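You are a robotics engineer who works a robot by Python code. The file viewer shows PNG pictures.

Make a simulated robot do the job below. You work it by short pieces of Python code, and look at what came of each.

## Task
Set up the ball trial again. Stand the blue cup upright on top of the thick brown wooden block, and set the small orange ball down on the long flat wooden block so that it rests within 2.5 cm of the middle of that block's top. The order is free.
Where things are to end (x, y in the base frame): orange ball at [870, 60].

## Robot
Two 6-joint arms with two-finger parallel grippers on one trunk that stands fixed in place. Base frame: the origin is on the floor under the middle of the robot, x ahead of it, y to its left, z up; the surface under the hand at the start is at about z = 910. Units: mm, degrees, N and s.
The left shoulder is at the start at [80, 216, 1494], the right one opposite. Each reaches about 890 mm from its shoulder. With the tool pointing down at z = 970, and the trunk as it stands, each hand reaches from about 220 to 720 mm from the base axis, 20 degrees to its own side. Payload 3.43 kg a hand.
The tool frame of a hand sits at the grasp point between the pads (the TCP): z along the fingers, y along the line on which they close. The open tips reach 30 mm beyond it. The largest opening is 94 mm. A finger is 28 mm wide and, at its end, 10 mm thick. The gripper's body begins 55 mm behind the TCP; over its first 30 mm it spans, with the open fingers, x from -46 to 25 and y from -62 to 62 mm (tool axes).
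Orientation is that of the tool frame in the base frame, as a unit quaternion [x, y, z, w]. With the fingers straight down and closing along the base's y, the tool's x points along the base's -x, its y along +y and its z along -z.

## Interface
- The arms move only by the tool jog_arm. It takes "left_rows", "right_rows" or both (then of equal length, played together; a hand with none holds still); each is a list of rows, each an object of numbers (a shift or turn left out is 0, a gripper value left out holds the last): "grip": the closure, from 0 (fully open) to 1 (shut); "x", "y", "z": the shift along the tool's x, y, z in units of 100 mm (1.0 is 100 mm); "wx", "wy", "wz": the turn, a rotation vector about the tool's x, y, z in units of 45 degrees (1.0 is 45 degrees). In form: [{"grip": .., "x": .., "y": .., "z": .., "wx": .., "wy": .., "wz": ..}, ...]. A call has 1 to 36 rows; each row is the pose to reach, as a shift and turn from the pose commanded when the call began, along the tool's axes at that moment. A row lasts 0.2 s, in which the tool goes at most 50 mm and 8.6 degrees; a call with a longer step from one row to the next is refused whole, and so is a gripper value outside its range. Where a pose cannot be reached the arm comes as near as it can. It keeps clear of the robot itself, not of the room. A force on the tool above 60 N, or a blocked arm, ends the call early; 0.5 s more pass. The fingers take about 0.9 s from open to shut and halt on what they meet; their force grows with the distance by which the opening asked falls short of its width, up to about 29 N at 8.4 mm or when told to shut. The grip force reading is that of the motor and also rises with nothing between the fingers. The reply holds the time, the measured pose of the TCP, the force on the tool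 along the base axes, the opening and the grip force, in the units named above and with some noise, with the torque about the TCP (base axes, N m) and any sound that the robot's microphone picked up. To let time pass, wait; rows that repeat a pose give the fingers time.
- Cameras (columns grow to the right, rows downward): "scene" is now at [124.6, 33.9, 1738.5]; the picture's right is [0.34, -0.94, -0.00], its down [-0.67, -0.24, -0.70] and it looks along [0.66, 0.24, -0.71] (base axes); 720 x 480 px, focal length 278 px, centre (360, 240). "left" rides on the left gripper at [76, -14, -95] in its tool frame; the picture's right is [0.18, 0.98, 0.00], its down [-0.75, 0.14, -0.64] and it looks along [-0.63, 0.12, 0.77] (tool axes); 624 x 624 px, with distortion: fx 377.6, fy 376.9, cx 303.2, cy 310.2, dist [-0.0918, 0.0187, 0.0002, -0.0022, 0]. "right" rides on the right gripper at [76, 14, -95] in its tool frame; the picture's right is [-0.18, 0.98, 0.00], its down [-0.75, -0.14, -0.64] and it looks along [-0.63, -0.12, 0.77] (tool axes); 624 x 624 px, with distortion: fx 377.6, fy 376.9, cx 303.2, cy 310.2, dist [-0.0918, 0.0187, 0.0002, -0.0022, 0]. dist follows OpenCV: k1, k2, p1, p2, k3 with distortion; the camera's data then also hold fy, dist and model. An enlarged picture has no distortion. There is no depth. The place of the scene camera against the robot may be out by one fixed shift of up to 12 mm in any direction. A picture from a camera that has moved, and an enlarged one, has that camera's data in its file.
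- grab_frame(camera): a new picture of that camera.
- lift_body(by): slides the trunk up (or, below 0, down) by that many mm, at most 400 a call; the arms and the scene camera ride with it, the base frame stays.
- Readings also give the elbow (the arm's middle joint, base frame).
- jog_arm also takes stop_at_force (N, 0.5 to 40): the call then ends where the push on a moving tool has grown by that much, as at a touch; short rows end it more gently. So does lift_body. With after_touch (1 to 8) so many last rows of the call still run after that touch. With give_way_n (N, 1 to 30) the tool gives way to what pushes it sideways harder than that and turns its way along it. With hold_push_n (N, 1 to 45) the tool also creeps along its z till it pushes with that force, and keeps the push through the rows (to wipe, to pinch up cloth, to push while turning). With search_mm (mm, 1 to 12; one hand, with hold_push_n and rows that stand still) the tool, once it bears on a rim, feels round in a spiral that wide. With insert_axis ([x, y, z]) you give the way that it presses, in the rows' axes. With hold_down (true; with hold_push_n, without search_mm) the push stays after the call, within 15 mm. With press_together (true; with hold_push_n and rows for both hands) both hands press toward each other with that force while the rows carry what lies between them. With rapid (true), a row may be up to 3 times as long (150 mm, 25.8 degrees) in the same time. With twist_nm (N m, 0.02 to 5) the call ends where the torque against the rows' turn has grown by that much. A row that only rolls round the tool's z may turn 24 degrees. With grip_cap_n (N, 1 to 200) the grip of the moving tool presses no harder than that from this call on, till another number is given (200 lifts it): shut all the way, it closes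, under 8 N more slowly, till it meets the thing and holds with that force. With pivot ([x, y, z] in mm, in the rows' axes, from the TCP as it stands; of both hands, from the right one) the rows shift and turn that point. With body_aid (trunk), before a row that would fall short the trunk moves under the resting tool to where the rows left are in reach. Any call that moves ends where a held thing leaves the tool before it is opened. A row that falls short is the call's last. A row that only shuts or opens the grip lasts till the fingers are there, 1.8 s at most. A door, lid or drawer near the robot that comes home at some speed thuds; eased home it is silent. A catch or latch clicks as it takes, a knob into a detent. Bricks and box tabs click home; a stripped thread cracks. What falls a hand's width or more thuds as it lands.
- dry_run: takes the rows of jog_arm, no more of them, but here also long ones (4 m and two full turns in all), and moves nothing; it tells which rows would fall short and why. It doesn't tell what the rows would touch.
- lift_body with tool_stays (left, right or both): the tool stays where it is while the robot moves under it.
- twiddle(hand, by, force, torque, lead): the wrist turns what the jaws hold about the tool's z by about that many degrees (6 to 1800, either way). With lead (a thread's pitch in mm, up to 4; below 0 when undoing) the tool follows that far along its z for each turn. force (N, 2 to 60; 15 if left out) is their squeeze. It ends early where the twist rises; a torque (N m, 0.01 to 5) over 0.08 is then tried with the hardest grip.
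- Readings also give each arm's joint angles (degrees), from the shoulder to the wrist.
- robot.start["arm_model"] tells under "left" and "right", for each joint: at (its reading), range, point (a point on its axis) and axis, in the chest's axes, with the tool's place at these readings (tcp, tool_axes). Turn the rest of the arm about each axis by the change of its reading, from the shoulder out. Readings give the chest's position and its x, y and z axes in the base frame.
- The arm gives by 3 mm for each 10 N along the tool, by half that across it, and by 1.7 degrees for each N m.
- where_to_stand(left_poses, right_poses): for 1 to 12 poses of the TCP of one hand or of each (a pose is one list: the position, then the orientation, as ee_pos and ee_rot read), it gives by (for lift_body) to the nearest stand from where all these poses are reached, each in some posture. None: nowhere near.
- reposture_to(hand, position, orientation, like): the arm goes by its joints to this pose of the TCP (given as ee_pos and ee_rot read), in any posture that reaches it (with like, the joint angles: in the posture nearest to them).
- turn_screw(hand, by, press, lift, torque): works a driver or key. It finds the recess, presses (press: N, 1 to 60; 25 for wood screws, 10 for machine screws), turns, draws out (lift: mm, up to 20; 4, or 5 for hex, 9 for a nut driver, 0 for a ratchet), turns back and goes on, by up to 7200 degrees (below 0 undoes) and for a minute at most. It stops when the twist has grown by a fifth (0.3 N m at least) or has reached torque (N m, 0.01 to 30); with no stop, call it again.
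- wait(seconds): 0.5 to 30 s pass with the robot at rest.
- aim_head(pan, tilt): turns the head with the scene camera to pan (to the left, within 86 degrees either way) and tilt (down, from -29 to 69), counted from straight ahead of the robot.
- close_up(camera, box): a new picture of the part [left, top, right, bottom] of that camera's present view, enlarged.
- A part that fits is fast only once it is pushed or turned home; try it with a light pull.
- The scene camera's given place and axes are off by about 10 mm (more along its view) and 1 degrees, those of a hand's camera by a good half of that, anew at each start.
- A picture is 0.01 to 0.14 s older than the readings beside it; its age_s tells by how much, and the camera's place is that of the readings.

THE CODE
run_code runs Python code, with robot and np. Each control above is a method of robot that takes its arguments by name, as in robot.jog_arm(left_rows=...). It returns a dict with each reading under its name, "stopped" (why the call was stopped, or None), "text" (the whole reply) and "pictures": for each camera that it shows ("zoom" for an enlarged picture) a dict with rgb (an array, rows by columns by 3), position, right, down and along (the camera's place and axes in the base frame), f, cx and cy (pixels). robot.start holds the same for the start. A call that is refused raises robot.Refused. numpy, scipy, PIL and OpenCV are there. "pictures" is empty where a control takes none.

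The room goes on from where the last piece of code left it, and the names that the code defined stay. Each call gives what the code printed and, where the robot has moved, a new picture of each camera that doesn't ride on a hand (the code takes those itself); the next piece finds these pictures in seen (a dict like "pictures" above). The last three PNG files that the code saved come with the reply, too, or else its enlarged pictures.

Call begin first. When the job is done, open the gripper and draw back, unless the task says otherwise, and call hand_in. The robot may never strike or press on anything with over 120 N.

Request:
begin()

```text
The code runs in /workdir/runs/start0.
time_s: 0.0
left_ee_pos: [681.4, 215.8, 1170.2]
left_ee_rot: [0.002, 1.0, 0.0, 0.0]
left_ft_force: [-0.3, -0.5, -0.3]
left_torque: [0.01, 0.02, 0.02]
left_gripper_width: 94.0
left_gripper_force: 0.1
left_joint angles: [0.0, 48.7, 0.0, 65.1, 0.0, -113.8, -0.1]
left_elbow: [376.9, 216.3, 1283.3]
right_ee_pos: [683.1, -215.9, 1162.5]
right_ee_rot: [0.0, 1.0, 0.0, 0.0]
right_ft_force: [-0.9, -0.9, 0.0]
right_torque: [-0.02, 0.0, 0.01]
right_gripper_width: 93.8
right_gripper_force: 0.0
right_joint angles: [0.0, 48.2, 0.0, 64.4, 0.0, -112.6, 0.0]
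right_elbow: [375.6, -216.5, 1278.2]
trunk travel left (down, up): [-825.0, 15.0]
chest position: [1.2, -0.5, 1493.9]
chest axes: [[1.0, 0.0, -0.0003], [0.0, 1.0, 0.0], [0.0003, 0.0, 1.0]]
head pan, tilt: [19.8, 45.5]
at 0 s; pictures: scene
```

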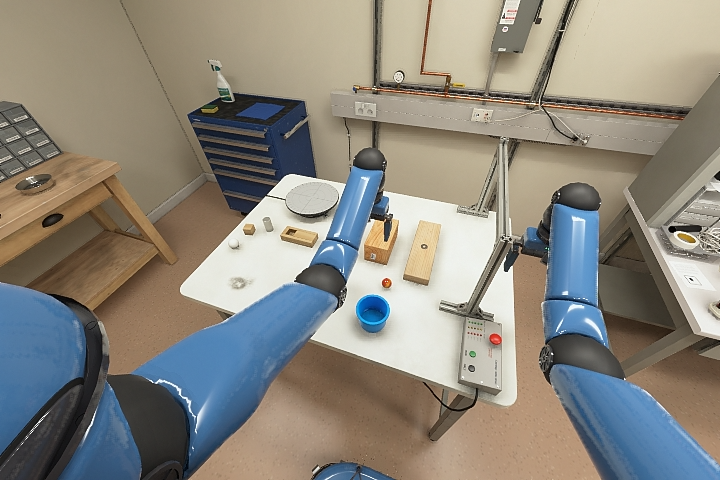

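```python
from PIL import Image
import json
def save(p,name):
    Image.fromarray(np.asarray(p['rgb']).astype(np.uint8)).save(name)
print(robot.start.keys())
S0=robot.start['pictures']['scene']
print({k:v for k,v in S0.items() if k!='rgb'})
z=robot.close_up(camera='scene',box=[330,200,480,350])
print(z['text'])
Z0=z['pictures']['zoom'];save(Z0,'z.png')
print({k:v for k,v in Z0.items() if k!='rgb'})
L0=robot.grab_frame(camera='left')['pictures']['left'];save(L0,'l.png')
R0=robot.grab_frame(camera='right')['pictures']['right'];save(R0,'r.png')
print({k:v for k,v in L0.items() if k!='rgb'})
print(robot.start['arm_model'])
```

```text
dict_keys(['stopped', 'text', 'time_s', 'left_ee_pos', 'left_ee_rot', 'left_ft_force', 'left_torque', 'left_gripper_width', 'left_gripper_force', 'left_joint angles', 'left_elbow', 'right_ee_pos', 'right_ee_rot', 'right_ft_force', 'right_torque', 'right_gripper_width', 'right_gripper_force', 'right_joint angles', 'right_elbow', 'trunk travel left (down, up)', 'chest position', 'chest axes', 'head pan, tilt', 'pictures', 'arm_model'])
{'position': array([ 124.6,   33.9, 1738.5]), 'right': array([ 3.395e-01, -9.406e-01, -1.000e-04]), 'down': array([-0.6712, -0.2422, -0.7006]), 'along': array([ 0.6589,  0.2379, -0.7136]), 'f': 278.0, 'cx': 360.0, 'cy': 240.0, 'age_s': 0.043}
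3.20 times; it has an f, cx and cy of its own
{'position': array([ 124.6,   33.9, 1738.5]), 'right': array([ 3.395e-01, -9.406e-01, -1.000e-04]), 'down': array([-0.6712, -0.2422, -0.7006]), 'along': array([ 0.6589,  0.2379, -0.7136]), 'f': 889.6, 'cx': 216.0, 'cy': 128.0, 'age_s': 0.043}
{'position': array([ 607.6,  201.2, 1265.7]), 'right': array([-1.834e-01,  9.830e-01, -1.000e-04]), 'down': array([0.7536, 0.1406, 0.6422]), 'along': array([ 0.6312,  0.1178, -0.7666]), 'f': 377.6, 'cx': 303.2, 'cy': 310.2, 'fy': 376.9, 'dist': array([-0.0918,  0.0187,  0.0002, -0.0022,  0.    ]), 'model': 'radial', 'age_s': 0.047}
{'left': {'at': [0.0, 48.65, 0.0, 65.12, -0.03, -113.77, -0.07], 'range': [[-107.0, 107.0], [-66.0, 124.0], [0.0, 0.0], [2.0, 147.0], [-164.0, 164.0], [-115.0, 115.0], [-172.0, 172.0]], 'point': [[79.4, 215.6, 102.1], [79.5, 215.6, 0.2], [161.1, 215.6, -71.6], [376.1, 215.6, -211.3], [484.0, 215.6, -204.2], [681.6, 215.6, -117.1], [681.6, 215.6, -187.1]], 'axis': [[-0.0003, 0.0, 1.0], [0.0, -1.0, 0.0], [0.0, 0.0, 0.0], [0.0, -1.0, 0.0], [-0.915, 0.0, -0.4034], [0.0002, -1.0, -0.0005], [-0.0004, -0.0005, 1.0]], 'slides': [False, False, False, False, False, False, False], 'tcp': [681.7, 215.7, -322.1], 'tool_axes': [[-1.0, 0.0011, -0.0004], [0.0011, 1.0, 0.0005], [0.0004, 0.0005, -1.0]]}, 'right': {'at': [0.0, 48.23, 0.0, 64.38, 0.0, -112.6, 0.01], 'range': [[-107.0, 107.0], [-66.0, 124.0], [0.0, 0.0], [2.0, 147.0], [-164.0, 164.0], [-115.0, 115.0], [-172.0, 172.0]], 'point': [[79.4, -215.6, 102.1], [79.5, -215.6, 0.2], [160.6, -215.6, -72.2], [374.5, -215.6, -213.5], [482.6, -215.7, -208.6], [681.9, -215.7, -125.5], [681.9, -215.7, -195.5]], 'axis': [[0.0003, 0.0, -1.0], [0.0, -1.0, 0.0], [0.0, 0.0, 0.0], [0.0, -1.0, 0.0], [0.923, 0.0, 0.3847], [-0.0001, -1.0,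 0.0], [0.0004, 0.0, -1.0]], 'slides': [False, False, False, False, False, False, False], 'tcp': [682.0, -215.7, -330.5], 'tool_axes': [[-1.0, 0.0002, -0.0004], [0.0002, 1.0, 0.0], [0.0004, 0.0, -1.0]]}}
at 0 s; pictures: z.png, l.png, r.png
```

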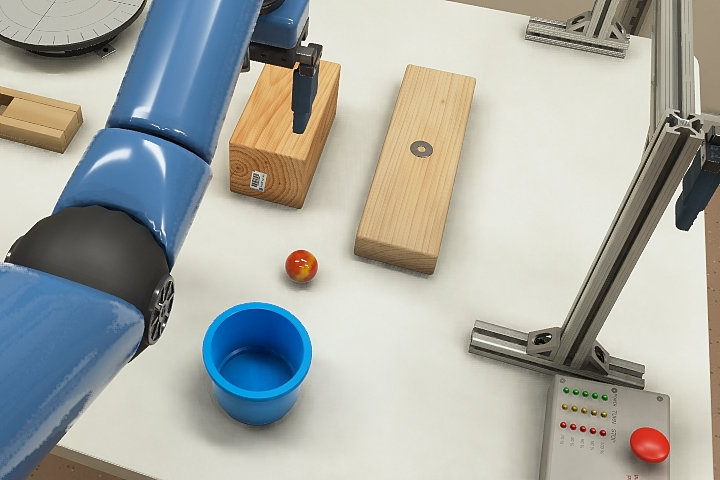

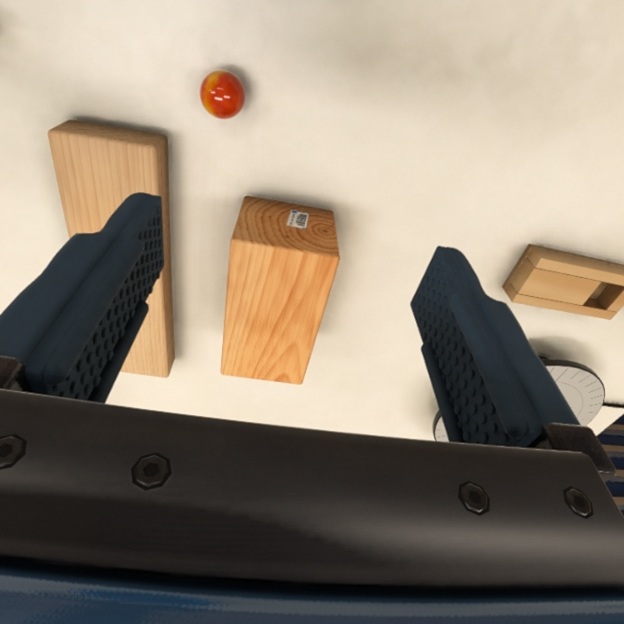

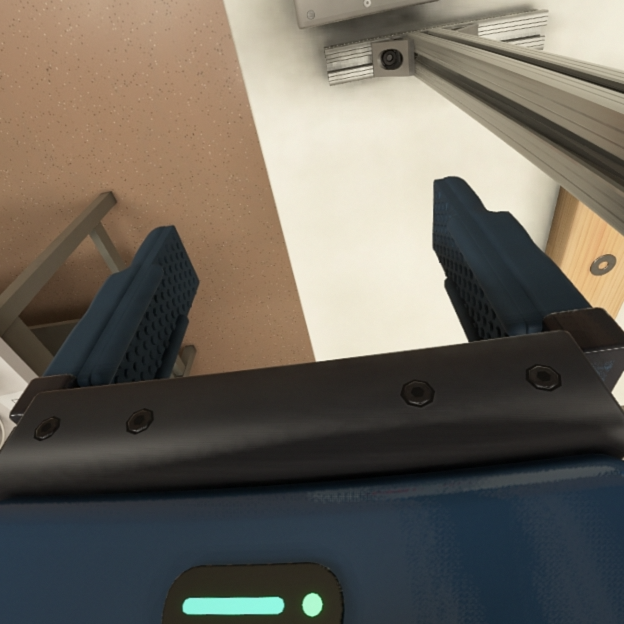

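```python
import cv2
from scipy.spatial.transform import Rotation as Rot
def ray(p,u,v):
    if 'dist' in p and p.get('dist') is not None and np.any(p['dist']):
        K=np.array([[p['f'],0,p['cx']],[0,p.get('fy',p['f']),p['cy']],[0,0,1]])
        x,y=cv2.undistortPointsIter(np.array([[[u,v]]],float),K,np.array(p['dist'],float),None,None,(3,100,1e-9))[0,0]
    else:
        x=(u-p['cx'])/p['f'];y=(v-p['cy'])/p.get('fy',p['f'])
    d=x*np.array(p['right'])+y*np.array(p['down'])+np.array(p['along'])
    return np.array(p['position'],float),d/np.linalg.norm(d)
def onz(p,u,v,z):
    o,d=ray(p,u,v);return o+d*(z-o[2])/d[2]
def tri(*obs):
    A=np.zeros((3,3));b=np.zeros(3);rs=[]
    for p,u,v in obs:
        o,d=ray(p,u,v);M=np.eye(3)-np.outer(d,d);A+=M;b+=M@o;rs.append((o,M))
    X=np.linalg.solve(A,b)
    return X.round(1),[round(float(np.linalg.norm(M@(X-o))),1) for o,M in rs]
def proj(p,X):
    d=np.array(X,float)-p['position']
    c=np.array([d@p['right'],d@p['down'],d@p['along']])
    if 'dist' in p and p.get('dist') is not None:
        K=np.array([[p['f'],0,p['cx']],[0,p.get('fy',p['f']),p['cy']],[0,0,1]])
        return cv2.projectPoints(c[None],np.zeros(3),np.zeros(3),K,np.array(p['dist'],float))[0][0,0]
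    return np.array([p['cx']+p['f']*c[0]/c[2],p['cy']+p.get('fy',p['f'])*c[1]/c[2]])
print('ball',tri((Z0,301.5,266),(L0,222.5,94)))
print('thick top near right',tri((Z0,306,162),(L0,231,238)))
print('thick top near left',tri((Z0,230,141),(L0,339,256)))
print('thick top far right',tri((Z0,341,64),(L0,221,374)))
print('thick bottom near right',tri((Z0,301,209),(L0,245,196)))
print('thick bottom near left',tri((Z0,230,191),(L0,333,210)))
print('flat top near left',tri((Z0,356,238),(L0,163,139)))
print('flat top near right',tri((Z0,437,257),(L0,49,130)))
print('flat top far left',tri((Z0,408,65),(L0,169,376)))
print('washer',tri((Z0,421.5,149),(R0,602,265)))
for z in (980,1000,1020):
    print(z,[onz(Z0,u,v,z).round() for u,v in [(203,348),(312,348),(257,302),(257,398)]])
print('cup bottom',onz(Z0,256,425,910),onz(Z0,256,375,915))
print('post foot',onz(Z0,565,360,930),onz(Z0,472,340,920))
print(tri((Z0,472,323),(R0,548,10)))
for z in (1200,1250,1300,1350): print(onz(Z0,683,122,z))
```

```text
ball (array([671.4, 145.1, 964.5]), [9.4, 9.4])
thick top near right (array([ 755.4,  167.9, 1027.8]), [10.0, 10.0])
thick top near left (array([ 715.1,  236.9, 1084.4]), [4.7, 4.7])
thick top far right (array([967.2, 170.7, 984. ]), [10.9, 10.9])
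thick bottom near right (array([752.5, 168.1, 954.8]), [9.7, 9.7])
thick bottom near left (array([734.1, 243.4, 982.6]), [5.7, 5.7])
flat top near left (array([713.1, 100.9, 973.8]), [14.3, 14.3])
flat top near right (array([722.4,  11.6, 966.5]), [12.7, 12.7])
flat top far left (array([1046. ,   94. ,  937.1]), [12.9, 12.9])
washer (array([851.2,  46.8, 981. ]), [15.7, 15.7])
980 [array([542., 198., 980.]), array([577.,  99., 980.]), array([609., 165., 980.]), array([510., 133., 980.])]
1000 [array([ 531.,  194., 1000.]), array([ 566.,   98., 1000.]), array([ 596.,  162., 1000.]), array([ 500.,  130., 1000.])]
1020 [array([ 520.,  189., 1020.]), array([ 554.,   96., 1020.]), array([ 583.,  158., 1020.]), array([ 490.,  128., 1020.])]
cup bottom [518.15045384 134.23445401 910.        ] [566.94634936 150.29755391 915.        ]
post foot [ 681.17082496 -141.33132413  930.        ] [679.17652963 -50.21419963 920.        ]
(array([637.4, -48.3, 990.9]), [13.5, 13.5])
[ 763.91541183 -159.21966683 1200.        ]
[ 704.55464936 -141.28840714 1250.        ]
[ 645.19388689 -123.35714745 1300.        ]
[ 585.83312441 -105.42588777 1350.        ]
at 0 s; pictures: none, as the robot has not moved
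```

```python
last=dict(robot.start)
def upd(r):
    for k,v in r.items():
        if k!='pictures': last[k]=v
    return r
def pose(h='left'):
    return np.array(last[h+'_ee_pos'],float),Rot.from_quat(last[h+'_ee_rot'])
def mkrows(P,R,h='left',step=35,astep=7,grip=None,n=None,hold=0):
    p0,R0_=pose(h)
    d=R0_.inv().apply(np.array(P,float)-p0);w=(R0_.inv()*R).as_rotvec(degrees=True)
    if n is None: n=max(1,int(np.ceil(max(np.linalg.norm(d)/step,np.linalg.norm(w)/astep))))
    rows=[]
    for i in range(1,n+1):
        s=i/n
        r=dict(x=d[0]*s/100,y=d[1]*s/100,z=d[2]*s/100,wx=w[0]*s/45,wy=w[1]*s/45,wz=w[2]*s/45)
        r={k:float(v) for k,v in r.items()}
        if grip is not None:r['grip']=grip
        rows.append(r)
    rows+= [dict(rows[-1]) for _ in range(hold)]
    return rows
def brief(r,h='left'):
    print('stop',r['stopped'],'| pos',r[h+'_ee_pos'],'rot',r[h+'_ee_rot'],'F',r[h+'_ft_force'],'T',r[h+'_torque'],'w',r[h+'_gripper_width'],'gf',r[h+'_gripper_force'],'| q',r[h+'_joint angles'],'elbow',r[h+'_elbow'])
    for l in r['text'].split('\n'):
        if not any(l.startswith(s) for s in ('left_','right_','time_s','trunk travel','chest','head pan')): print('   >',l)
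def move(P,R,h='left',step=35,astep=7,grip=None,n=None,hold=0,**kw):
    rows=mkrows(P,R,h,step,astep,grip,n,hold)
    r=upd(robot.jog_arm(**{h+'_rows':rows},**kw));brief(r,h);return r
def dry(P,R,h='left',**kw):
    r=robot.dry_run(**{h+'_rows':mkrows(P,R,h,**kw)});print(r['text']);return r
DOWN=Rot.from_quat([0,1,0,0])
def ori(tilt=0,yaw=0,roll=0):
    # tilt: fingers lean forward (toward heading yaw); roll about tool z
    return Rot.from_euler('z',yaw,degrees=True)*Rot.from_euler('y',-tilt,degrees=True)*DOWN*Rot.from_euler('z',roll,degrees=True)
print(ori(45).as_matrix().round(2))
views={}
def snap(name,cam='left'):
    p=robot.grab_frame(camera=cam)['pictures'][cam];p=dict(p);p['ee']=pose(cam);views[name]=p;save(p,name+'.png');return p
L0=dict(L0);L0['ee']=pose();views['L0']=L0
dry([480,160,1170],ori(0))
```

```text
[[-0.71  0.    0.71]
 [ 0.    1.    0.  ]
 [-0.71  0.   -0.71]]
left hand would fall short: row 1, 2, 3, 4, 5, 6 (row 1: joint 5 at its end (1 is at the shoulder); short by 25.0 mm and 0.0 degrees; no clear posture reaches the last pose from here; it does with the tool turned by [0.0, -30.0, 0.0] degrees about the base axes; with body_aid the robot looks for a place from which the rows are in reach)
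at 0 s; pictures: scene
```

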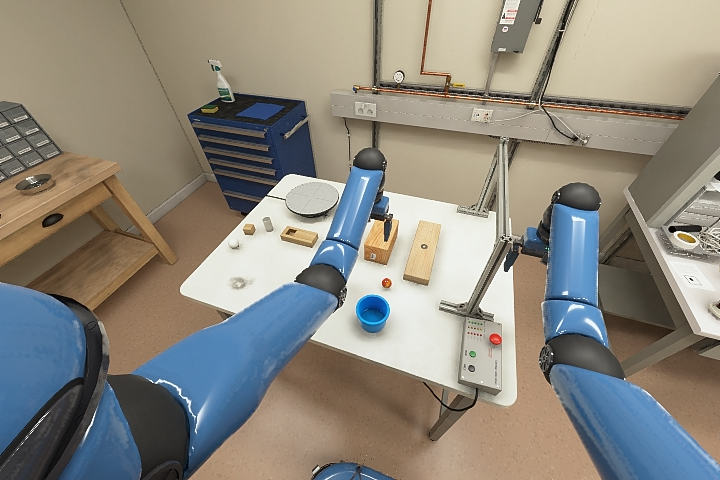

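```python
from scipy.optimize import least_squares
AM=robot.start['arm_model']
def fk(q,h='left',cz=None):
    m=AM[h];T=np.eye(4);pts=[]
    for i in range(7):
        a=np.array(m['axis'][i],float);p=np.array(m['point'][i],float)
        pts.append((T@np.r_[p,1])[:3])
        if np.linalg.norm(a)<.5: continue
        R=Rot.from_rotvec(a/np.linalg.norm(a)*np.radians(q[i]-m['at'][i])).as_matrix()
        M=np.eye(4);M[:3,:3]=R;M[:3,3]=p-R@p;T=T@M
    c=np.array(last['chest position'],float)
    if cz is not None:c[2]=cz
    P=(T@np.r_[m['tcp'],1])[:3]+c
    R=Rot.from_matrix(T[:3,:3]@np.array(m['tool_axes']).T)
    return P,R,np.array(pts)+c
def ik(P,R,h='left',cz=None,q0=None):
    idx=[0,1,3,4,5,6];m=AM[h]
    lo=np.array([m['range'][i][0] for i in idx]);hi=np.array([m['range'][i][1] for i in idx])
    if q0 is None:q0=last[h+'_joint angles']
    x0=np.clip(np.array(q0)[idx],lo+.1,hi-.1)
    def full(x):
        q=np.zeros(7);q[idx]=x;return q
    def f(x):
        p,r,_=fk(full(x),h,cz);return np.r_[p-P,(r*R.inv()).as_rotvec()*200]
    s=least_squares(f,x0,bounds=(lo,hi));q=full(s.x)
    return q.round(1),round(float(np.linalg.norm(s.fun)),1),fk(q,h,cz)[2][[3,5]].round()
print(fk(last['left_joint angles'])[0])
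for cz in (1494,1400,1300):
  print('cz',cz)
  for P,t,y in [([870,60,975],45,-11),([870,60,975],55,-11),([870,60,975],65,-11),([670,140,930],0,-8),([670,140,930],45,-8),([670,140,930],55,-8),([540,145,990],0,0),([540,145,990],30,0),([540,145,990],45,0),([830,205,1070],30,0),([830,205,1070],45,0),([520,160,1150],20,0)]:
    print(P,t,y,ik(np.array(P,float),ori(t,y),cz=cz))
```

```text
[ 683.03511848  215.10173177 1172.21883497]
cz 1494
[870, 60, 975] 45 -11 (array([-11.1,  53.6,   0. ,  12.5,  -0.2, -17.2,   0.3]), 72.4, array([[ 388.,  155., 1309.],
       [ 658.,  101., 1146.]]))
[870, 60, 975] 55 -11 (array([-11.1,  51.7,   0. ,  12.5,  -0.6,  -8.6,   0.7]), 68.6, array([[ 382.,  156., 1299.],
       [ 647.,  104., 1127.]]))
[870, 60, 975] 65 -11 (array([-11.1,  49.8,   0. ,  12.5,  -0.7,   0.2,   0.8]), 70.1, array([[ 376.,  157., 1289.],
       [ 635.,  106., 1109.]]))
[670, 140, 930] 0 -8 (array([ -7.3,  52.8,   0. ,  12.5,   0. , -63.8,  -0.7]), 7.7, array([[ 389.,  176., 1304.],
       [ 660.,  141., 1138.]]))
[670, 140, 930] 45 -8 (array([ -7. ,  16.8,   0. ,  64.7,   1.2, -36.6,  -1.6]), 0.0, array([[ 220.,  198., 1158.],
       [ 526.,  160., 1075.]]))
[670, 140, 930] 55 -8 (array([ -7. ,  14. ,   0. ,  63.6,   2.2, -22.7,  -2.6]), 0.0, array([[ 204.,  200., 1152.],
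       [ 504.,  163., 1048.]]))
[540, 145, 990] 0 0 (array([  -8.7,   17.9,    0. ,   84.9,    0. , -102.8,    8.7]), 0.0, array([[ 226.,  193., 1161.],
       [ 540.,  145., 1195.]]))
[540, 145, 990] 30 0 (array([-11.1,   1.4,   0. , 101.5,  -5.8, -73.4,  11.3]), 0.0, array([[ 126.,  206., 1133.],
       [ 437.,  145., 1168.]]))
[540, 145, 990] 45 0 (array([-12.6,  -5.5,   0. , 103. , -11. , -53.8,  15.5]), 0.0, array([[  83.,  215., 1130.],
       [ 395.,  145., 1135.]]))
[830, 205, 1070] 30 0 (array([ -0.9,  63. ,   0. ,  12.5,  -0.6, -44.5,   1.2]), 7.0, array([[ 420.,  210., 1363.],
       [ 719.,  205., 1248.]]))
[830, 205, 1070] 45 0 (array([ -1. ,  47. ,   0. ,  39. ,  -1. , -41. ,   1.5]), 0.0, array([[ 371.,  210., 1274.],
       [ 685.,  205., 1215.]]))
[520, 160, 1150] 20 0 (array([  -8.5,   13.1,    0. ,  120.7,   -3.2, -114. ,    6.7]), 0.0, array([[ 198.,  198., 1150.],
       [ 450.,  160., 1343.]]))
cz 1400
[870, 60, 975] 45 -11 (array([-11.1,  60.4,   0. ,  12.5,  -0.2, -25.2,   0.3]), 30.7, array([[ 408.,  151., 1253.],
       [ 695.,   94., 1125.]]))
[870, 60, 975] 55 -11 (array([-11.1,  58.1,   0. ,  12.5,  -0.4, -14.7,   0.5]), 22.7, array([[ 402.,  152., 1240.],
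       [ 684.,   96., 1100.]]))
[870, 60, 975] 65 -11 (array([-11.1,  55.6,   0. ,  12.5,  -2. ,  -3.4,   2.1]), 21.2, array([[ 395.,  153., 1226.],
       [ 670.,   99., 1073.]]))
[670, 140, 930] 0 -8 (array([ -7.3,  43.3,   0. ,  48.5,   0. , -91.8,  -0.7]), 0.0, array([[ 354.,  180., 1162.],
       [ 670.,  140., 1135.]]))
[670, 140, 930] 45 -8 (array([ -7. ,  15. ,   0. ,  84.3,   0.9, -54.4,  -1.2]), 0.0, array([[ 210.,  199., 1060.],
       [ 526.,  160., 1075.]]))
[670, 140, 930] 55 -8 (array([ -7. ,  11.1,   0. ,  84.7,   1.3, -40.9,  -1.6]), 0.0, array([[ 186.,  202., 1052.],
       [ 504.,  163., 1048.]]))
[540, 145, 990] 0 0 (array([  -8.7,   20.2,    0. ,   97.5,    0. , -115. ,    8.7]), 12.3, array([[ 239.,  191., 1073.],
       [ 534.,  146., 1188.]]))
[540, 145, 990] 30 0 (array([-11.1,   5.1,   0. , 114.5,  -5.5, -90.1,   9.7]), 0.0, array([[ 149.,  202., 1043.],
       [ 437.,  145., 1168.]]))
[540, 145, 990] 45 0 (array([-12.6,  -3. ,   0. , 117.6,  -9.4, -70.6,  12.1]), 0.0, array([[  98.,  211., 1036.],
       [ 395.,  145., 1135.]]))
[830, 205, 1070] 30 0 (array([ -0.9,  58.1,   0. ,  39.9,  -0.5, -68. ,   1. ]), 0.0, array([[ 408.,  210., 1240.],
       [ 727.,  205., 1248.]]))
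[830, 205, 1070] 45 0 (array([ -1. ,  46.2,   0. ,  57.5,  -0.8, -58.7,   1.1]), 0.0, array([[ 368.,  210., 1176.],
       [ 685.,  205., 1215.]]))
[520, 160, 1150] 20 0 (array([  -8.7,   16.3,    0. ,  129.3,   -3.9, -115. ,    5.9]), 44.6, array([[ 217.,  194., 1063.],
       [ 424.,  163., 1304.]]))
cz 1300
[870, 60, 975] 45 -11 (array([-11.1,  67.1,   0. ,  16.2,  -0.2, -38.4,   0.2]), 0.0, array([[ 422.,  148., 1193.],
       [ 728.,   88., 1120.]]))
[870, 60, 975] 55 -11 (array([-11.1,  55. ,   0. ,  36.2,  -0.2, -36.2,   0.3]), 0.0, array([[ 393.,  154., 1123.],
       [ 705.,   92., 1093.]]))
[870, 60, 975] 65 -11 (array([-11.2,  49.7,   0. ,  41. ,  -0.3, -25.8,   0.4]), 0.0, array([[ 376.,  157., 1094.],
       [ 688.,   95., 1062.]]))
[670, 140, 930] 0 -8 (array([  -7.3,   44.7,    0. ,   63.9,    0. , -108.6,   -0.7]), 0.0, array([[ 360.,  180., 1069.],
       [ 670.,  140., 1135.]]))
[670, 140, 930] 45 -8 (array([ -7. ,  18.1,   0. ,  98.2,   0.7, -71.3,  -0.9]), 0.0, array([[ 228.,  197.,  967.],
       [ 526.,  160., 1075.]]))
[670, 140, 930] 55 -8 (array([ -7. ,  13.3,   0. ,  99.9,   1. , -58.3,  -1.1]), 0.0, array([[ 200.,  201.,  956.],
       [ 504.,  163., 1048.]]))
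[540, 145, 990] 0 0 (array([  -8.7,   20.5,    0. ,  110.1,    0. , -115. ,    8.7]), 67.1, array([[ 240.,  191.,  974.],
       [ 503.,  151., 1152.]]))
[540, 145, 990] 30 0 (array([ -11.1,   13.8,    0. ,  123.9,   -5.8, -108.2,    7.8]), 0.0, array([[ 201.,  191.,  957.],
       [ 437.,  145., 1168.]]))
[540, 145, 990] 45 0 (array([-12.6,   4.7,   0. , 129. ,  -8.9, -89.5,   9.1]), 0.0, array([[ 146.,  201.,  942.],
       [ 395.,  145., 1135.]]))
[830, 205, 1070] 30 0 (array([ -0.9,  62.3,   0. ,  49.4,  -0.5, -81.7,   0.8]), 0.0, array([[ 419.,  210., 1165.],
       [ 727.,  205., 1248.]]))
[830, 205, 1070] 45 0 (array([ -1. ,  51.1,   0. ,  66.3,  -0.7, -72.4,   0.9]), 0.0, array([[ 386.,  210., 1102.],
       [ 685.,  205., 1215.]]))
[520, 160, 1150] 20 0 (array([  -9.3,   22.3,    0. ,  135.1,   -5.6, -115. ,    4.7]), 92.7, array([[ 250.,  187.,  979.],
       [ 405.,  162., 1258.]]))
at 0 s; pictures: none, as the robot has not moved
```

```python
r=upd(robot.aim_head(pan=-20,tilt=45));S1=robot.grab_frame(camera='scene')['pictures']['scene'];save(S1,'s1.png')
r=upd(robot.aim_head(pan=0,tilt=50))
dry([560,170,1130],ori(15,-5))
print(ik(np.array([560,170,1130.]),ori(15,-5)))
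print(ik(np.array([520,150,1100.]),ori(15,-8)))
print(onz(R0,415,55,930),onz(R0,328,65,930),onz(R0,548,25,930),onz(R0,225,0,910),onz(R0,313,358,910))
```

```text
left hand would fall short: row 2 (row 2: joint 5 at its end (1 is at the shoulder); short by 35.0 mm and 4.0 degrees; another posture of the arm reaches the last pose; with body_aid the robot looks for a place from which the rows are in reach)
(array([-5.400e+00,  1.910e+01,  0.000e+00,  1.084e+02, -1.000e-01,
       -1.125e+02,  4.000e-01]), 0.0, array([[ 234.,  201., 1164.],
       [ 507.,  175., 1328.]]))
(array([-8.500e+00,  1.160e+01,  0.000e+00,  1.133e+02, -1.000e-01,
       -1.099e+02,  4.000e-01]), 0.0, array([[ 189.,  199., 1147.],
       [ 467.,  157., 1298.]]))
[ 647.91756414 -124.17428014  930.        ] [ 643.91820441 -189.16592217  930.        ] [642.21404852 -25.87912981 930.        ] [ 589.28029349 -256.13038576  910.        ] [ 977.31834886 -257.2794232   910.        ]
at 3 s; pictures: scene, s1.png
```

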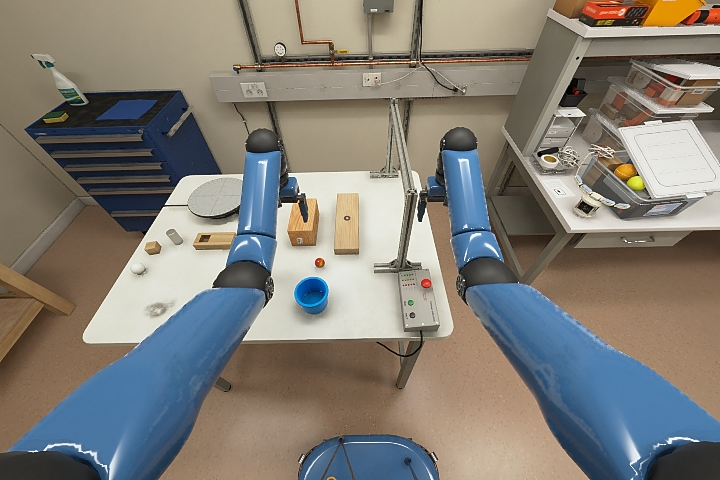

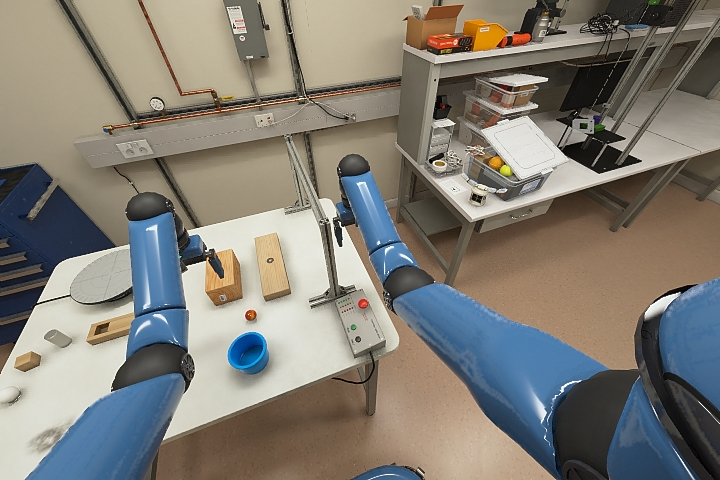

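```python
dry([670,-340,1162],ori(0,0),h='right')
print(ik(np.array([670,-400,1330.]),ori(50,-17),h='right'))
r=move([670,-340,1162],ori(0,0),h='right')
dry([670,-400,1330],ori(50,-17),h='right')
dry([620,190,1150],ori(18,-3))
```

```text
every row is in reach
(array([ 17.4,  36.5,   0. , 107.9,   0.3, -94.4,  -0.3]), 0.0, array([[ 315., -290., 1225.],
       [ 520., -354., 1462.]]))
stop None | pos [667.2, -340.2, 1162.7] rot [0.0, 1.0, 0.0, 0.0] F [-0.5, 0.1, -1.1] T [0.0, 0.02, 0.0] w 93.8 gf 0.0 | q [12.0, 47.8, 0.0, 65.1, 0.0, -112.9, -12.0] elbow [367.0, -276.9, 1277.3]
   > right joints allow a turn about the tool's z of: [180.0, -160.0]
every row is in reach
every row is in reach
at 4 s; pictures: scene
```

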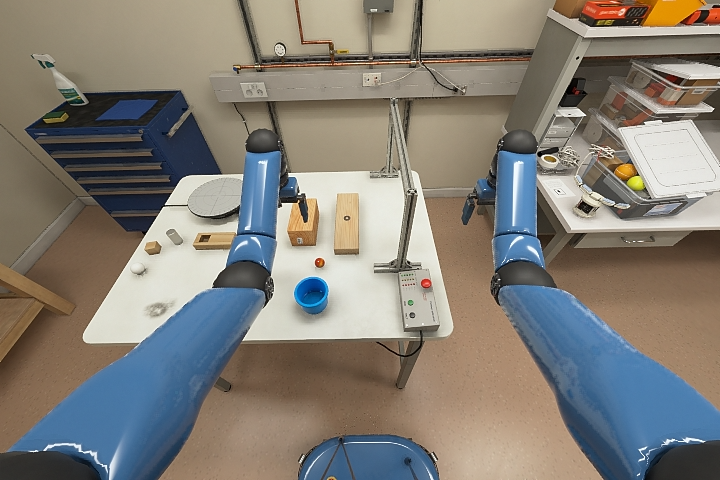

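```python
r=move([670,-400,1330],ori(50,-17),h='right')
r=move([680,110,1160],ori(5,-8),hold=1);snap('A')
r=move([600,130,1130],ori(12,-8),hold=1)
r=move([520,150,1100],ori(14,-8),hold=1);snap('B')
```

```text
stop None | pos [671.7, -400.5, 1328.9] rot [0.132, 0.896, -0.063, 0.419] F [0.0, 0.3, -0.1] T [0.0, 0.0, 0.0] w 93.8 gf 0.1 | q [17.4, 36.6, 0.0, 107.6, 0.3, -94.0, -0.5] elbow [315.4, -286.1, 1224.6]
   > right joints allow a turn about the tool's z of: [170.0, -170.0]
stop None | pos [680.2, 109.7, 1161.1] rot [0.068, 0.997, -0.001, 0.042] F [0.4, -0.6, -0.1] T [-0.03, 0.02, 0.0] w 94.0 gf 0.1 | q [-10.1, 46.3, 0.0, 67.8, -0.4, -109.3, 2.2] elbow [365.0, 164.0, 1270.9]
   > left joints allow a turn about the tool's z of: [170.0, -170.0]
stop None | pos [601.2, 131.5, 1127.8] rot [0.068, 0.992, -0.01, 0.104] F [0.2, -0.7, 0.0] T [-0.01, 0.06, 0.02] w 94.0 gf 0.0 | q [-9.1, 27.2, 0.0, 95.6, 0.1, -110.8, 1.3] elbow [275.0, 183.0, 1188.0]
   > left joints allow a turn about the tool's z of: [170.0, -170.0]
stop None | pos [519.9, 148.8, 1100.9] rot [0.072, 0.99, -0.009, 0.122] F [0.7, 0.3, 0.9] T [-0.01, 0.01, -0.03] w 94.0 gf 0.1 | q [-8.6, 12.3, 0.0, 112.8, 0.0, -111.0, 0.3] elbow [191.2, 200.9, 1147.5]
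   > left joints allow a turn about the tool's z of: [170.0, -170.0]
at 10 s; pictures: scene, A.png, B.png
```

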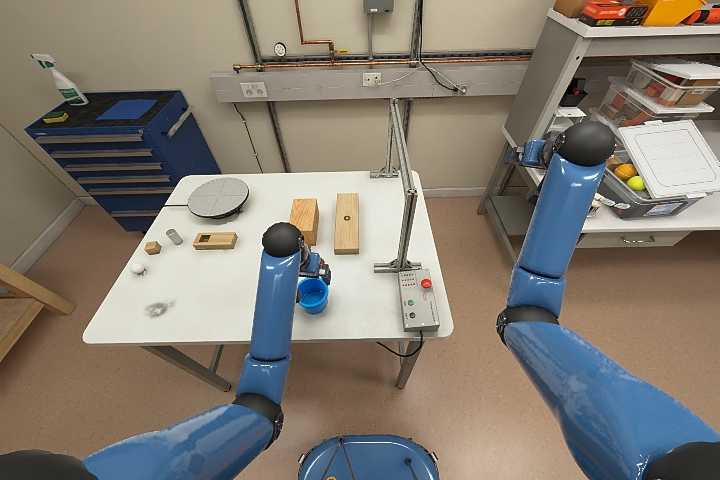

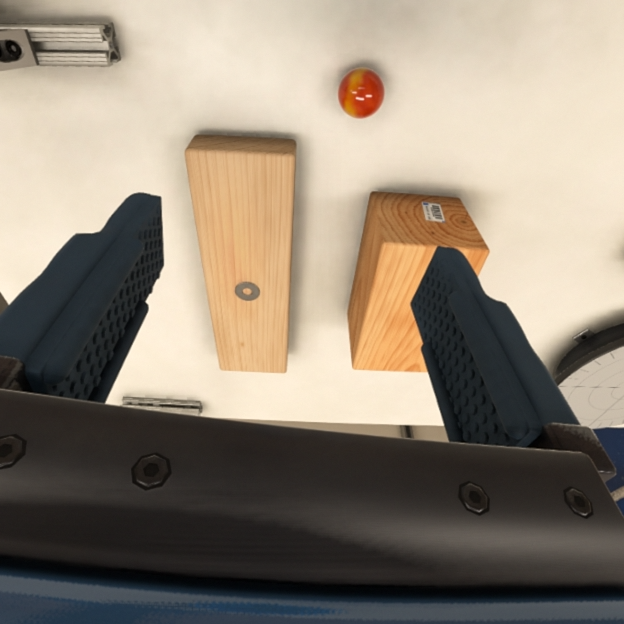

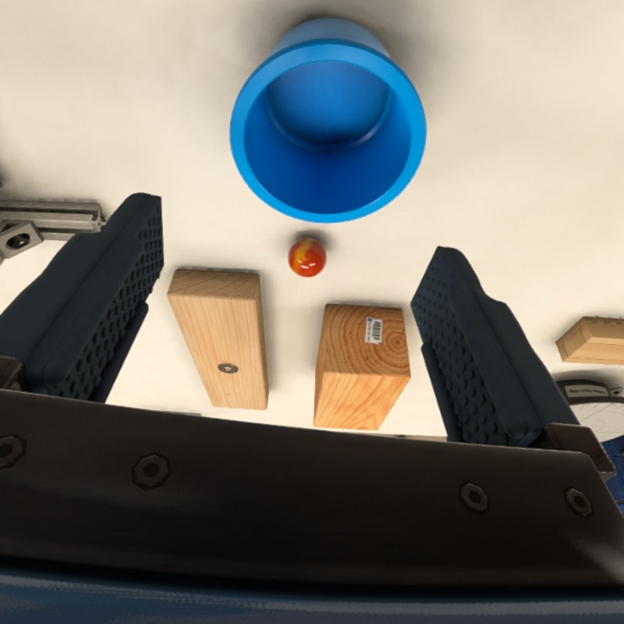

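```python
A=views['A'];B=views['B']
print('ball',tri((A,361,92.5),(B,307,257.5),(L0,222.5,94)))
print('washer',tri((A,247,291),(B,228,368)))
print('thick top near -y',tri((A,383,240),(B,323,371),(L0,231,238)))
print('thick top near +y',tri((A,489,249),(B,411,376),(L0,339,256)))
print('thick top far -y',tri((A,353,369),(B,314,426),(L0,221,374)))
print('thick top far +y',tri((B,377,430),(L0,302,384)))
print('thick bot near -y',tri((A,371,192),(B,326,304),(L0,245,196)))
print('thick bot near +y',tri((A,459,197),(B,402,308),(L0,333,210)))
print('flat top near -y',tri((A,186,150),(B,167,293),(L0,49,130)))
print('flat top near +y',tri((A,295,154),(B,258,299),(L0,163,139)))
print('flat top far +y',tri((A,286,372),(B,266,409),(L0,169,376)))
print('flat top far -y',tri((A,221,370),(B,213,406)))
print('flat bot near -y',tri((A,194,135),(B,176,269)))
z=robot.close_up(camera='scene',box=[280,180,380,260]);Z1=z['pictures']['zoom'];save(Z1,'z1.png')
z=robot.close_up(camera='left',box=[200,0,460,290]);Z2=z['pictures']['zoom'];save(Z2,'z2.png')
z=robot.close_up(camera='scene',box=[327,200,367,235]);Z3=z['pictures']['zoom'];save(Z3,'z3.png')
```

```text
ball (array([671.3, 150.2, 933. ]), [1.3, 0.9, 2.1])
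washer (array([866. ,  56.1, 949.5]), [0.2, 0.2])
thick top near -y (array([ 760.7,  173.1, 1000.9]), [1.7, 0.6, 1.9])
thick top near +y (array([ 762.1,  261.5, 1001.2]), [1.1, 0.9, 1.8])
thick top far -y (array([930. , 173.2, 999.6]), [1.4, 1.1, 1.9])
thick top far +y (array([931.5, 260.6, 999.6]), [0.2, 0.2])
thick bot near -y (array([762.2, 174.7, 915.9]), [1.2, 1.0, 2.1])
thick bot near +y (array([760.9, 261.4, 916.5]), [1.1, 0.7, 1.6])
flat top near -y (array([717.3,  13.1, 947. ]), [1.1, 1.1, 2.2])
flat top near +y (array([713. , 104.5, 950.3]), [2.8, 1.2, 2.5])
flat top far +y (array([1013.6,   98.8,  946. ]), [1.0, 0.6, 0.8])
flat top far -y (array([1017.4,   10.9,  944.3]), [0.3, 0.3])
flat bot near -y (array([716.4,  14.2, 914.4]), [1.0, 1.0])
at 10 s; pictures: z1.png, z2.png, z3.png
```

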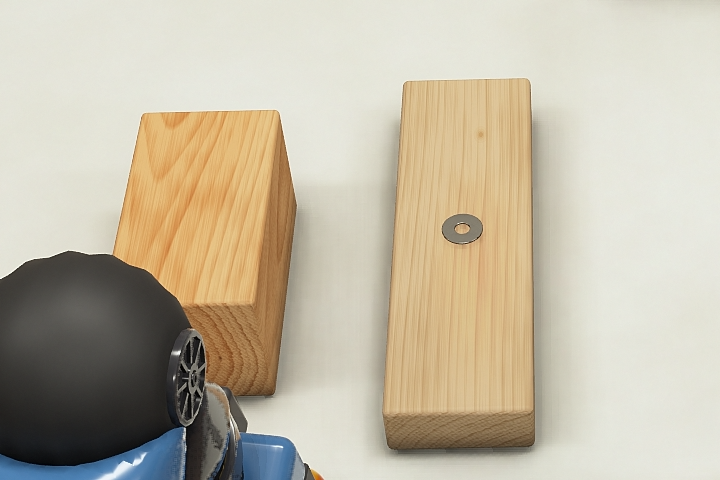

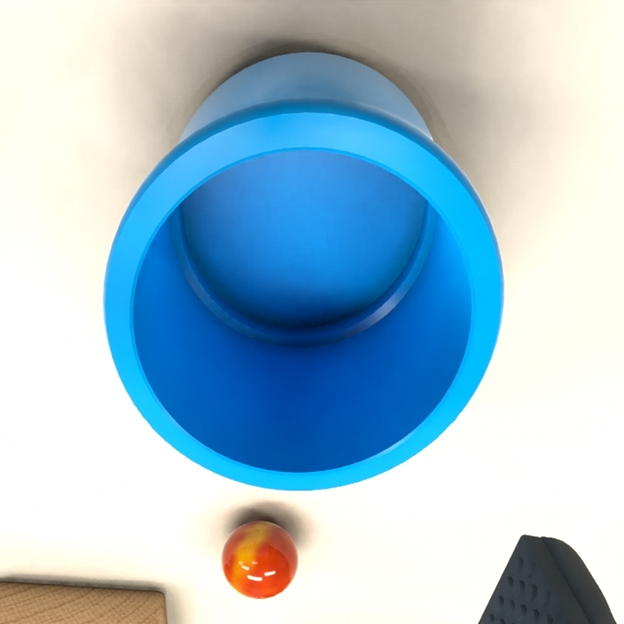

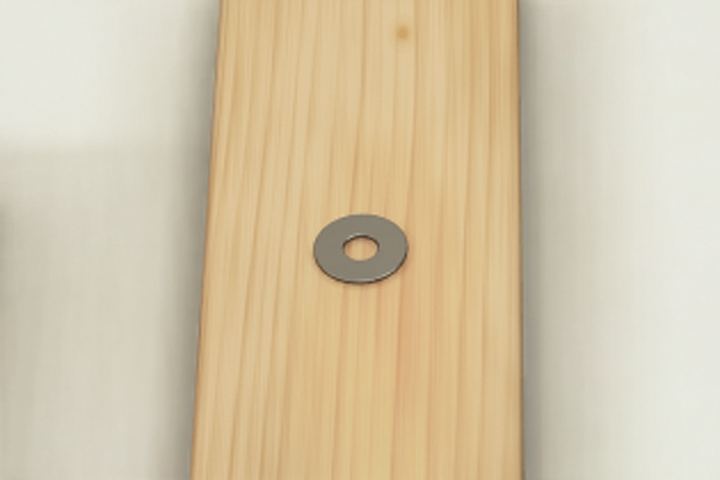

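```python
print(ik(np.array([440,160,1060.]),ori(35,-8)))
dry([440,160,1060],ori(35,-8))
r=move([440,160,1060],ori(35,-8),hold=2);snap('C')
z=robot.close_up(camera='left',box=[170,0,470,300]);Z4=z['pictures']['zoom'];save(Z4,'z4.png')
```

```text
(array([ -9.2, -15.4,   0. , 129.1,  -0.7, -78.7,   1.1]), 0.0, array([[  22.,  225., 1134.],
       [ 324.,  176., 1228.]]))
every row is in reach
stop None | pos [441.1, 160.3, 1058.7] rot [0.067, 0.951, -0.019, 0.3] F [0.2, 0.4, -0.1] T [-0.03, 0.03, -0.01] w 94.0 gf 0.1 | q [-9.3, -15.1, 0.0, 128.9, -1.0, -78.7, 1.2] elbow [21.8, 226.6, 1136.4]
   > left joints allow a turn about the tool's z of: [170.0, -170.0]
at 12 s; pictures: scene, C.png, z4.png
```

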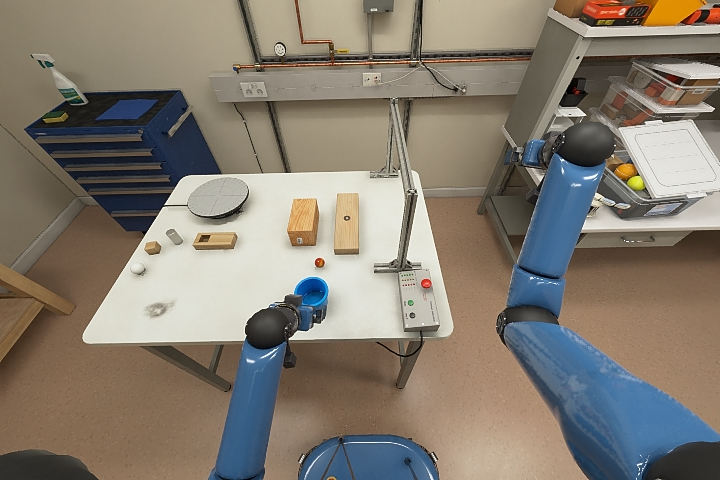

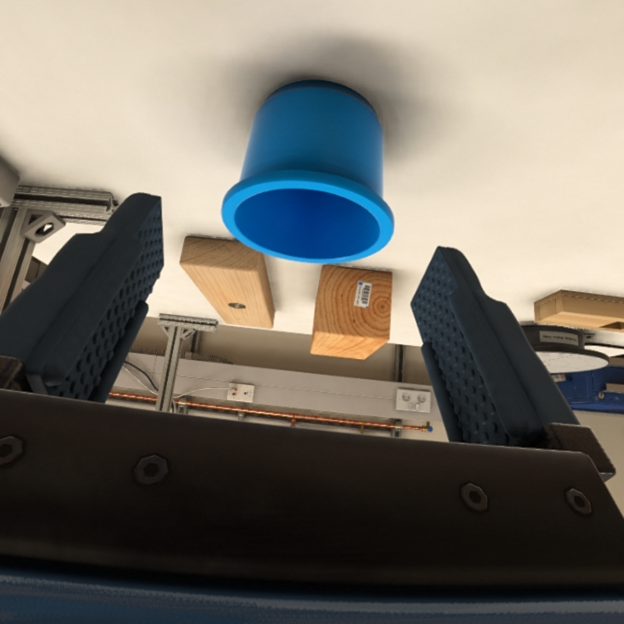

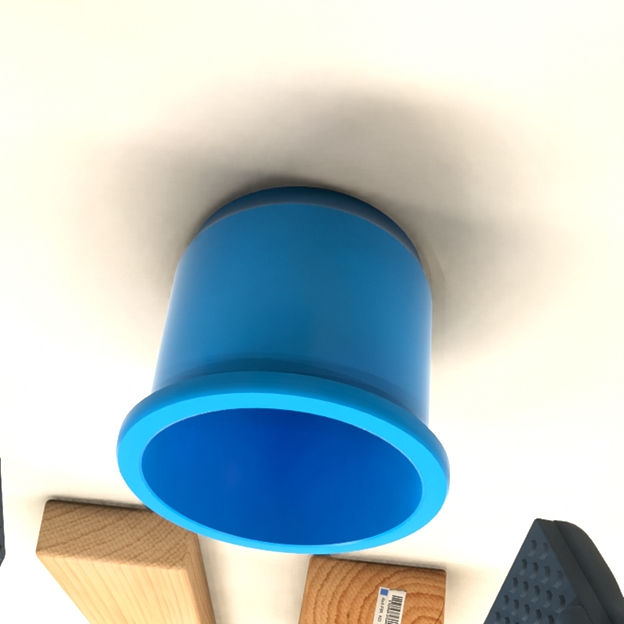

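```python
inn2=[(134,300),(472,305),(305,148),(303,472),(180,200),(425,198),(180,413),(425,412)]
inn4=[(141,463),(422,488),(270,409),(300,545),(200,419),(380,442)]
def res(x):
    c=x[:2];z=x[2];r=x[3]
    return [np.linalg.norm(onz(Z2,u,v,z)[:2]-c)-r for u,v in inn2]+[np.linalg.norm(onz(Z4,u,v,z)[:2]-c)-r for u,v in inn4]
s=least_squares(res,[540,145,990,40]);print(s.x,s.fun.round(1))
cx,cy,cz_,ri=s.x
def axisdist(p,u,v):
    o,d=ray(p,u,v);t=((np.array([cx,cy])-o[:2])@d[:2])/(d[:2]@d[:2]);X=o+t*d
    return round(np.linalg.norm(X[:2]-[cx,cy]),1),round(X[2],1)
for uv in [(117,450),(451,475),(153,390),(429,420),(170,295),(432,310),(180,262),(430,280)]: print(uv,axisdist(Z4,*uv))
for uv in [(104,305),(504,300)]: print(uv,axisdist(Z2,*uv))
for uv,z in [((298,186),913),((298,203),922),((285,372),cz_-7),((280,392),cz_)]: print(uv,onz(Z4,*uv,z))
print(onz(Z2,310,53,913),onz(Z2,310,53,922))
C=views['C']
print(tri((A,247,291),(B,228,368),(C,236.5,306)))
print('fingertips (tool frame)')
def totool(p,X):
    P,R=p['ee'];return R.inv().apply(np.array(X)-P)
for uv,y in [((161,197),-47),((139,193),-47),((163,267),-47),((438,246),47),((411,304),47),((152,290),-47),((424,342),47)]:
    o,d=ray(C,*uv);o=totool(C,o);d=C['ee'][1].inv().apply(d);print(uv,(o+d*(y-o[1])/d[1]).round(1))
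```

```text
[531.04504004 157.03595724 985.72453648  43.50442743] [-0.3  1.6  0.   1.8 -0.1  0.3 -2.3  0.7  2.2 -1.1  0.5 -1.3 -0.1 -2.1]
(117, 450) (np.float64(53.2), np.float64(985.5))
(451, 475) (np.float64(50.8), np.float64(981.2))
(153, 390) (np.float64(45.7), np.float64(961.4))
(429, 420) (np.float64(43.4), np.float64(960.8))
(170, 295) (np.float64(45.4), np.float64(925.4))
(432, 310) (np.float64(42.7), np.float64(919.2))
(180, 262) (np.float64(43.9), np.float64(911.5))
(430, 280) (np.float64(41.5), np.float64(906.9))
(104, 305) (np.float64(48.8), np.float64(1009.9))
(504, 300) (np.float64(50.4), np.float64(1012.7))
(298, 186) [486.86862339 152.19935767 913.        ]
(298, 203) [484.09309476 152.89230546 922.        ]
(285, 372) [481.20039214 154.63149208 978.72453648]
(280, 392) [479.65288261 154.01059353 985.72453648]
[489.62585228 156.90009567 913.        ] [487.31106843 156.64798185 922.        ]
(array([868.4,  54.9, 947.2]), [0.7, 1.3, 1.6])
fingertips (tool frame)
(161, 197) [ 26. -47.   6.]
(139, 193) [ 34.3 -47.  -10.7]
(163, 267) [  2.6 -47.    4.7]
(438, 246) [15.8 47.  25.5]
(411, 304) [-12.4  47.   25.5]
(152, 290) [  2.1 -47.   -6.9]
(424, 342) [-12.6  47.    3.2]
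at 12 s; pictures: none, as the robot has not moved
```

```python
def zsnap(name,X,half=52,cam='left',sv=False):
    p=robot.grab_frame(camera=cam)['pictures'][cam]
    u,v=proj(p,X)
    H,W=p['rgb'].shape[:2]
    u=np.clip(u,half,W-half);v=np.clip(v,half,H-half)
    z=dict(robot.close_up(camera=cam,box=[int(u-half),int(v-half),int(u+half),int(v+half)])['pictures']['zoom'])
    if cam!='scene': z['ee']=pose(cam)
    views[name]=z
    if sv: save(z,name+'.png')
    return z
BALL=np.array([671.3,150.2,933]);WASH=np.array([868,56,948.])
r=move([560,160,1110],ori(20,-8),hold=1)
for P,R in [([700,170,1100],ori(10,0,60)),([700,110,1100],ori(10,0,-50)),([720,120,1100],ori(0,0,120))]:
    print(ik(np.array(P,float),R))
dry([700,200,1120],ori(10,0,50))
r=move([700,200,1120],ori(10,0,50),hold=2);p=snap('D');print(proj(p,BALL),proj(p,WASH))
```

```text
stop None | pos [557.6, 160.0, 1110.6] rot [0.067, 0.982, -0.014, 0.176] F [-0.3, -0.1, 0.2] T [0.01, 0.03, 0.0] w 94.0 gf 0.0 | q [-6.4, 14.8, 0.0, 109.9, 0.7, -104.5, -1.2] elbow [207.6, 200.6, 1152.3]
   > left joints allow a turn about the tool's z of: [170.0, -170.0]
(array([ -4.5,  42.4,   0. ,  63.3,  -0.8, -95.7, -55.6]), 0.0, array([[ 350.,  195., 1252.],
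       [ 664.,  170., 1302.]]))
(array([-10.3,  44. ,   0. ,  60.3,  -1.8, -94.5,  60. ]), 0.0, array([[ 353.,  167., 1259.],
       [ 664.,  110., 1302.]]))
(array([  -8.5,   59.4,    0. ,   30.6,    0. ,  -90. , -111.5]), 0.0, array([[ 406.,  167., 1342.],
       [ 720.,  120., 1305.]]))
every row is in reach
stop None | pos [702.3, 199.8, 1118.9] rot [0.419, 0.904, 0.039, 0.077] F [-0.2, -0.3, 0.0] T [-0.03, 0.01, -0.03] w 94.0 gf 0.1 | q [-1.7, 43.0, 0.0, 65.8, -0.6, -99.0, -48.4] elbow [353.2, 207.7, 1254.4]
   > left joints allow a turn about the tool's z of: [120.0, -220.0]
[188.3853286  120.67060696] [278.05455095 330.57230244]
at 16 s; pictures: scene, D.png
```

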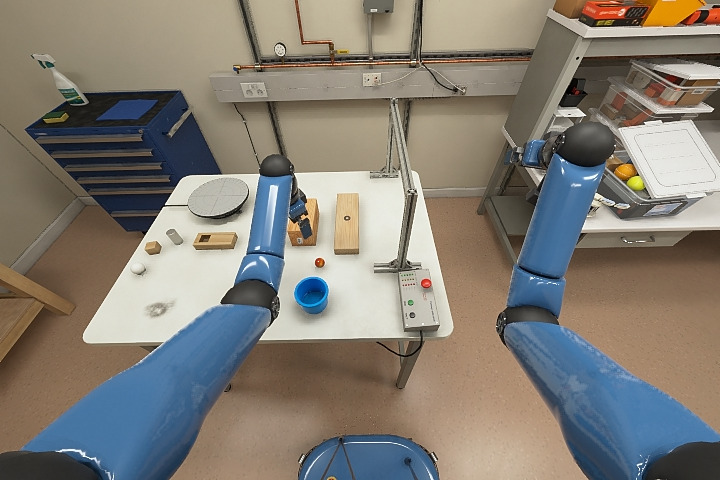

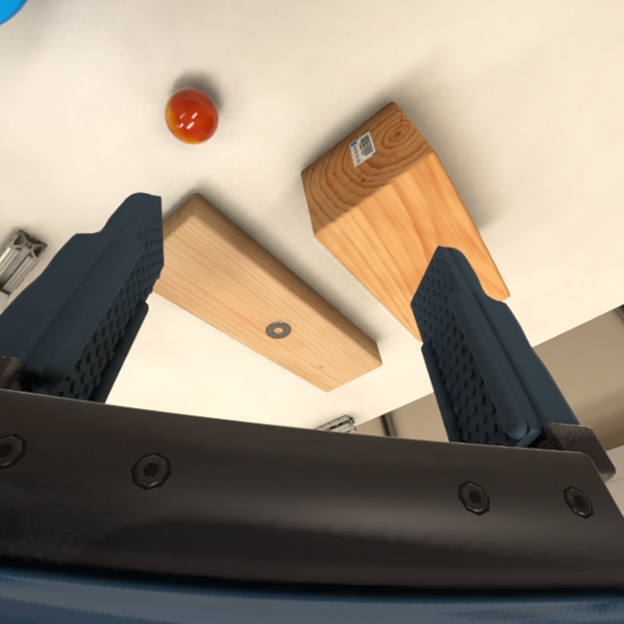

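```python
def pred(P,R,X):
    cp=np.array([76,-14,-95.]);ax=np.array([[0.1834,0.983,0],[-0.7536,0.1406,-0.6422],[-0.6312,0.1178,0.7666]])
    p=dict(position=np.array(P)+R.apply(cp),right=R.apply(ax[0]),down=R.apply(ax[1]),along=R.apply(ax[2]),f=377.6,fy=376.9,cx=303.2,cy=310.2,dist=A['dist'])
    return proj(p,X).round()
for P,R in [([740,150,1090],ori(5,0,100)),([730,130,1080],ori(0,0,110)),([720,80,1090],ori(8,0,-40)),([740,60,1090],ori(8,0,-60)),([720,70,1050],ori(5,0,0))]:
    print(P,ik(np.array(P,float),R)[:2],pred(P,R,BALL),pred(P,R,WASH))
```

```text
[740, 150, 1090] (array([ -5.9,  59.3,   0. ,  28.9,  -0.5, -83.2, -94.1]), 0.0) [175. 156.] [444. 277.]
[730, 130, 1080] (array([  -7.5,   66.4,    0. ,   12.5,    0. ,  -78.1, -102.5]), 3.9) [204. 143.] [514. 242.]
[720, 80, 1090] (array([-12.5,  51.9,   0. ,  43.5,  -1.7, -87.6,  52.5]), 0.0) [452. 175.] [156. 235.]
[740, 60, 1090] (array([-13.9,  63. ,   0. ,  21. ,  -2. , -76.3,  74.2]), 0.0) [460. 237.] [160. 200.]
[720, 70, 1050] (array([-13.2,  62.3,   0. ,  15.2,  -1.2, -72.7,  13.5]), 0.0) [480.  99.] [253. 345.]
at 16 s; pictures: none, as the robot has not moved
```

```python
zsnap('Db',BALL);zsnap('Dw',WASH)
for nm,P,R in [('E',[735,170,1130],ori(3,0,78)),('F',[720,130,1080],ori(3,0,25)),('G',[700,50,1100],ori(3,0,-25))]:
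    print(nm,ik(np.array(P,float),R)[:2],pred(P,R,BALL),pred(P,R,WASH))
    r=move(P,R,hold=2);snap(nm);zsnap(nm+'b',BALL);zsnap(nm+'w',WASH)
```

```text
E (array([ -4.1,  58.1,   0. ,  38.5,  -0.2, -93.7, -73.9]), 0.0) [197. 125.] [375. 304.]
stop None | pos [733.1, 170.0, 1131.7] rot [0.632, 0.774, 0.015, 0.02] F [0.6, 0.1, 0.0] T [-0.05, -0.03, -0.02] w 94.0 gf 0.0 | q [-4.0, 57.4, 0.0, 40.6, 0.0, -95.0, -74.4] elbow [403.1, 191.9, 1327.7]
   > left joints allow a turn about the tool's z of: [90.0, -240.0]
F (array([ -7.8,  54.9,   0. ,  36. ,  -0.4, -88. , -17.2]), 0.0) [313.  51.] [261. 341.]
stop None | pos [722.8, 131.1, 1080.6] rot [0.215, 0.976, 0.005, 0.027] F [0.5, 1.1, 0.4] T [0.04, 0.01, 0.03] w 94.0 gf 0.1 | q [-7.7, 55.1, 0.0, 35.9, -0.4, -87.8, -17.3] elbow [396.3, 169.9, 1316.0]
   > left joints allow a turn about the tool's z of: [150.0, -190.0]
G (array([-15.2,  53.2,   0. ,  42.9,  -0.8, -93.3,  40.2]), 0.0) [445. 191.] [203. 307.]
stop None | pos [698.4, 48.5, 1099.3] rot [-0.215, 0.976, -0.004, 0.023] F [0.2, 0.5, -0.1] T [0.0, 0.01, 0.0] w 94.0 gf 0.0 | q [-15.4, 52.8, 0.0, 44.0, -0.9, -94.2, 40.3] elbow [379.5, 135.4, 1306.3]
   > left joints allow a turn about the tool's z of: [210.0, -130.0]
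at 23 s; pictures: scene, E.png, F.png, G.png
```

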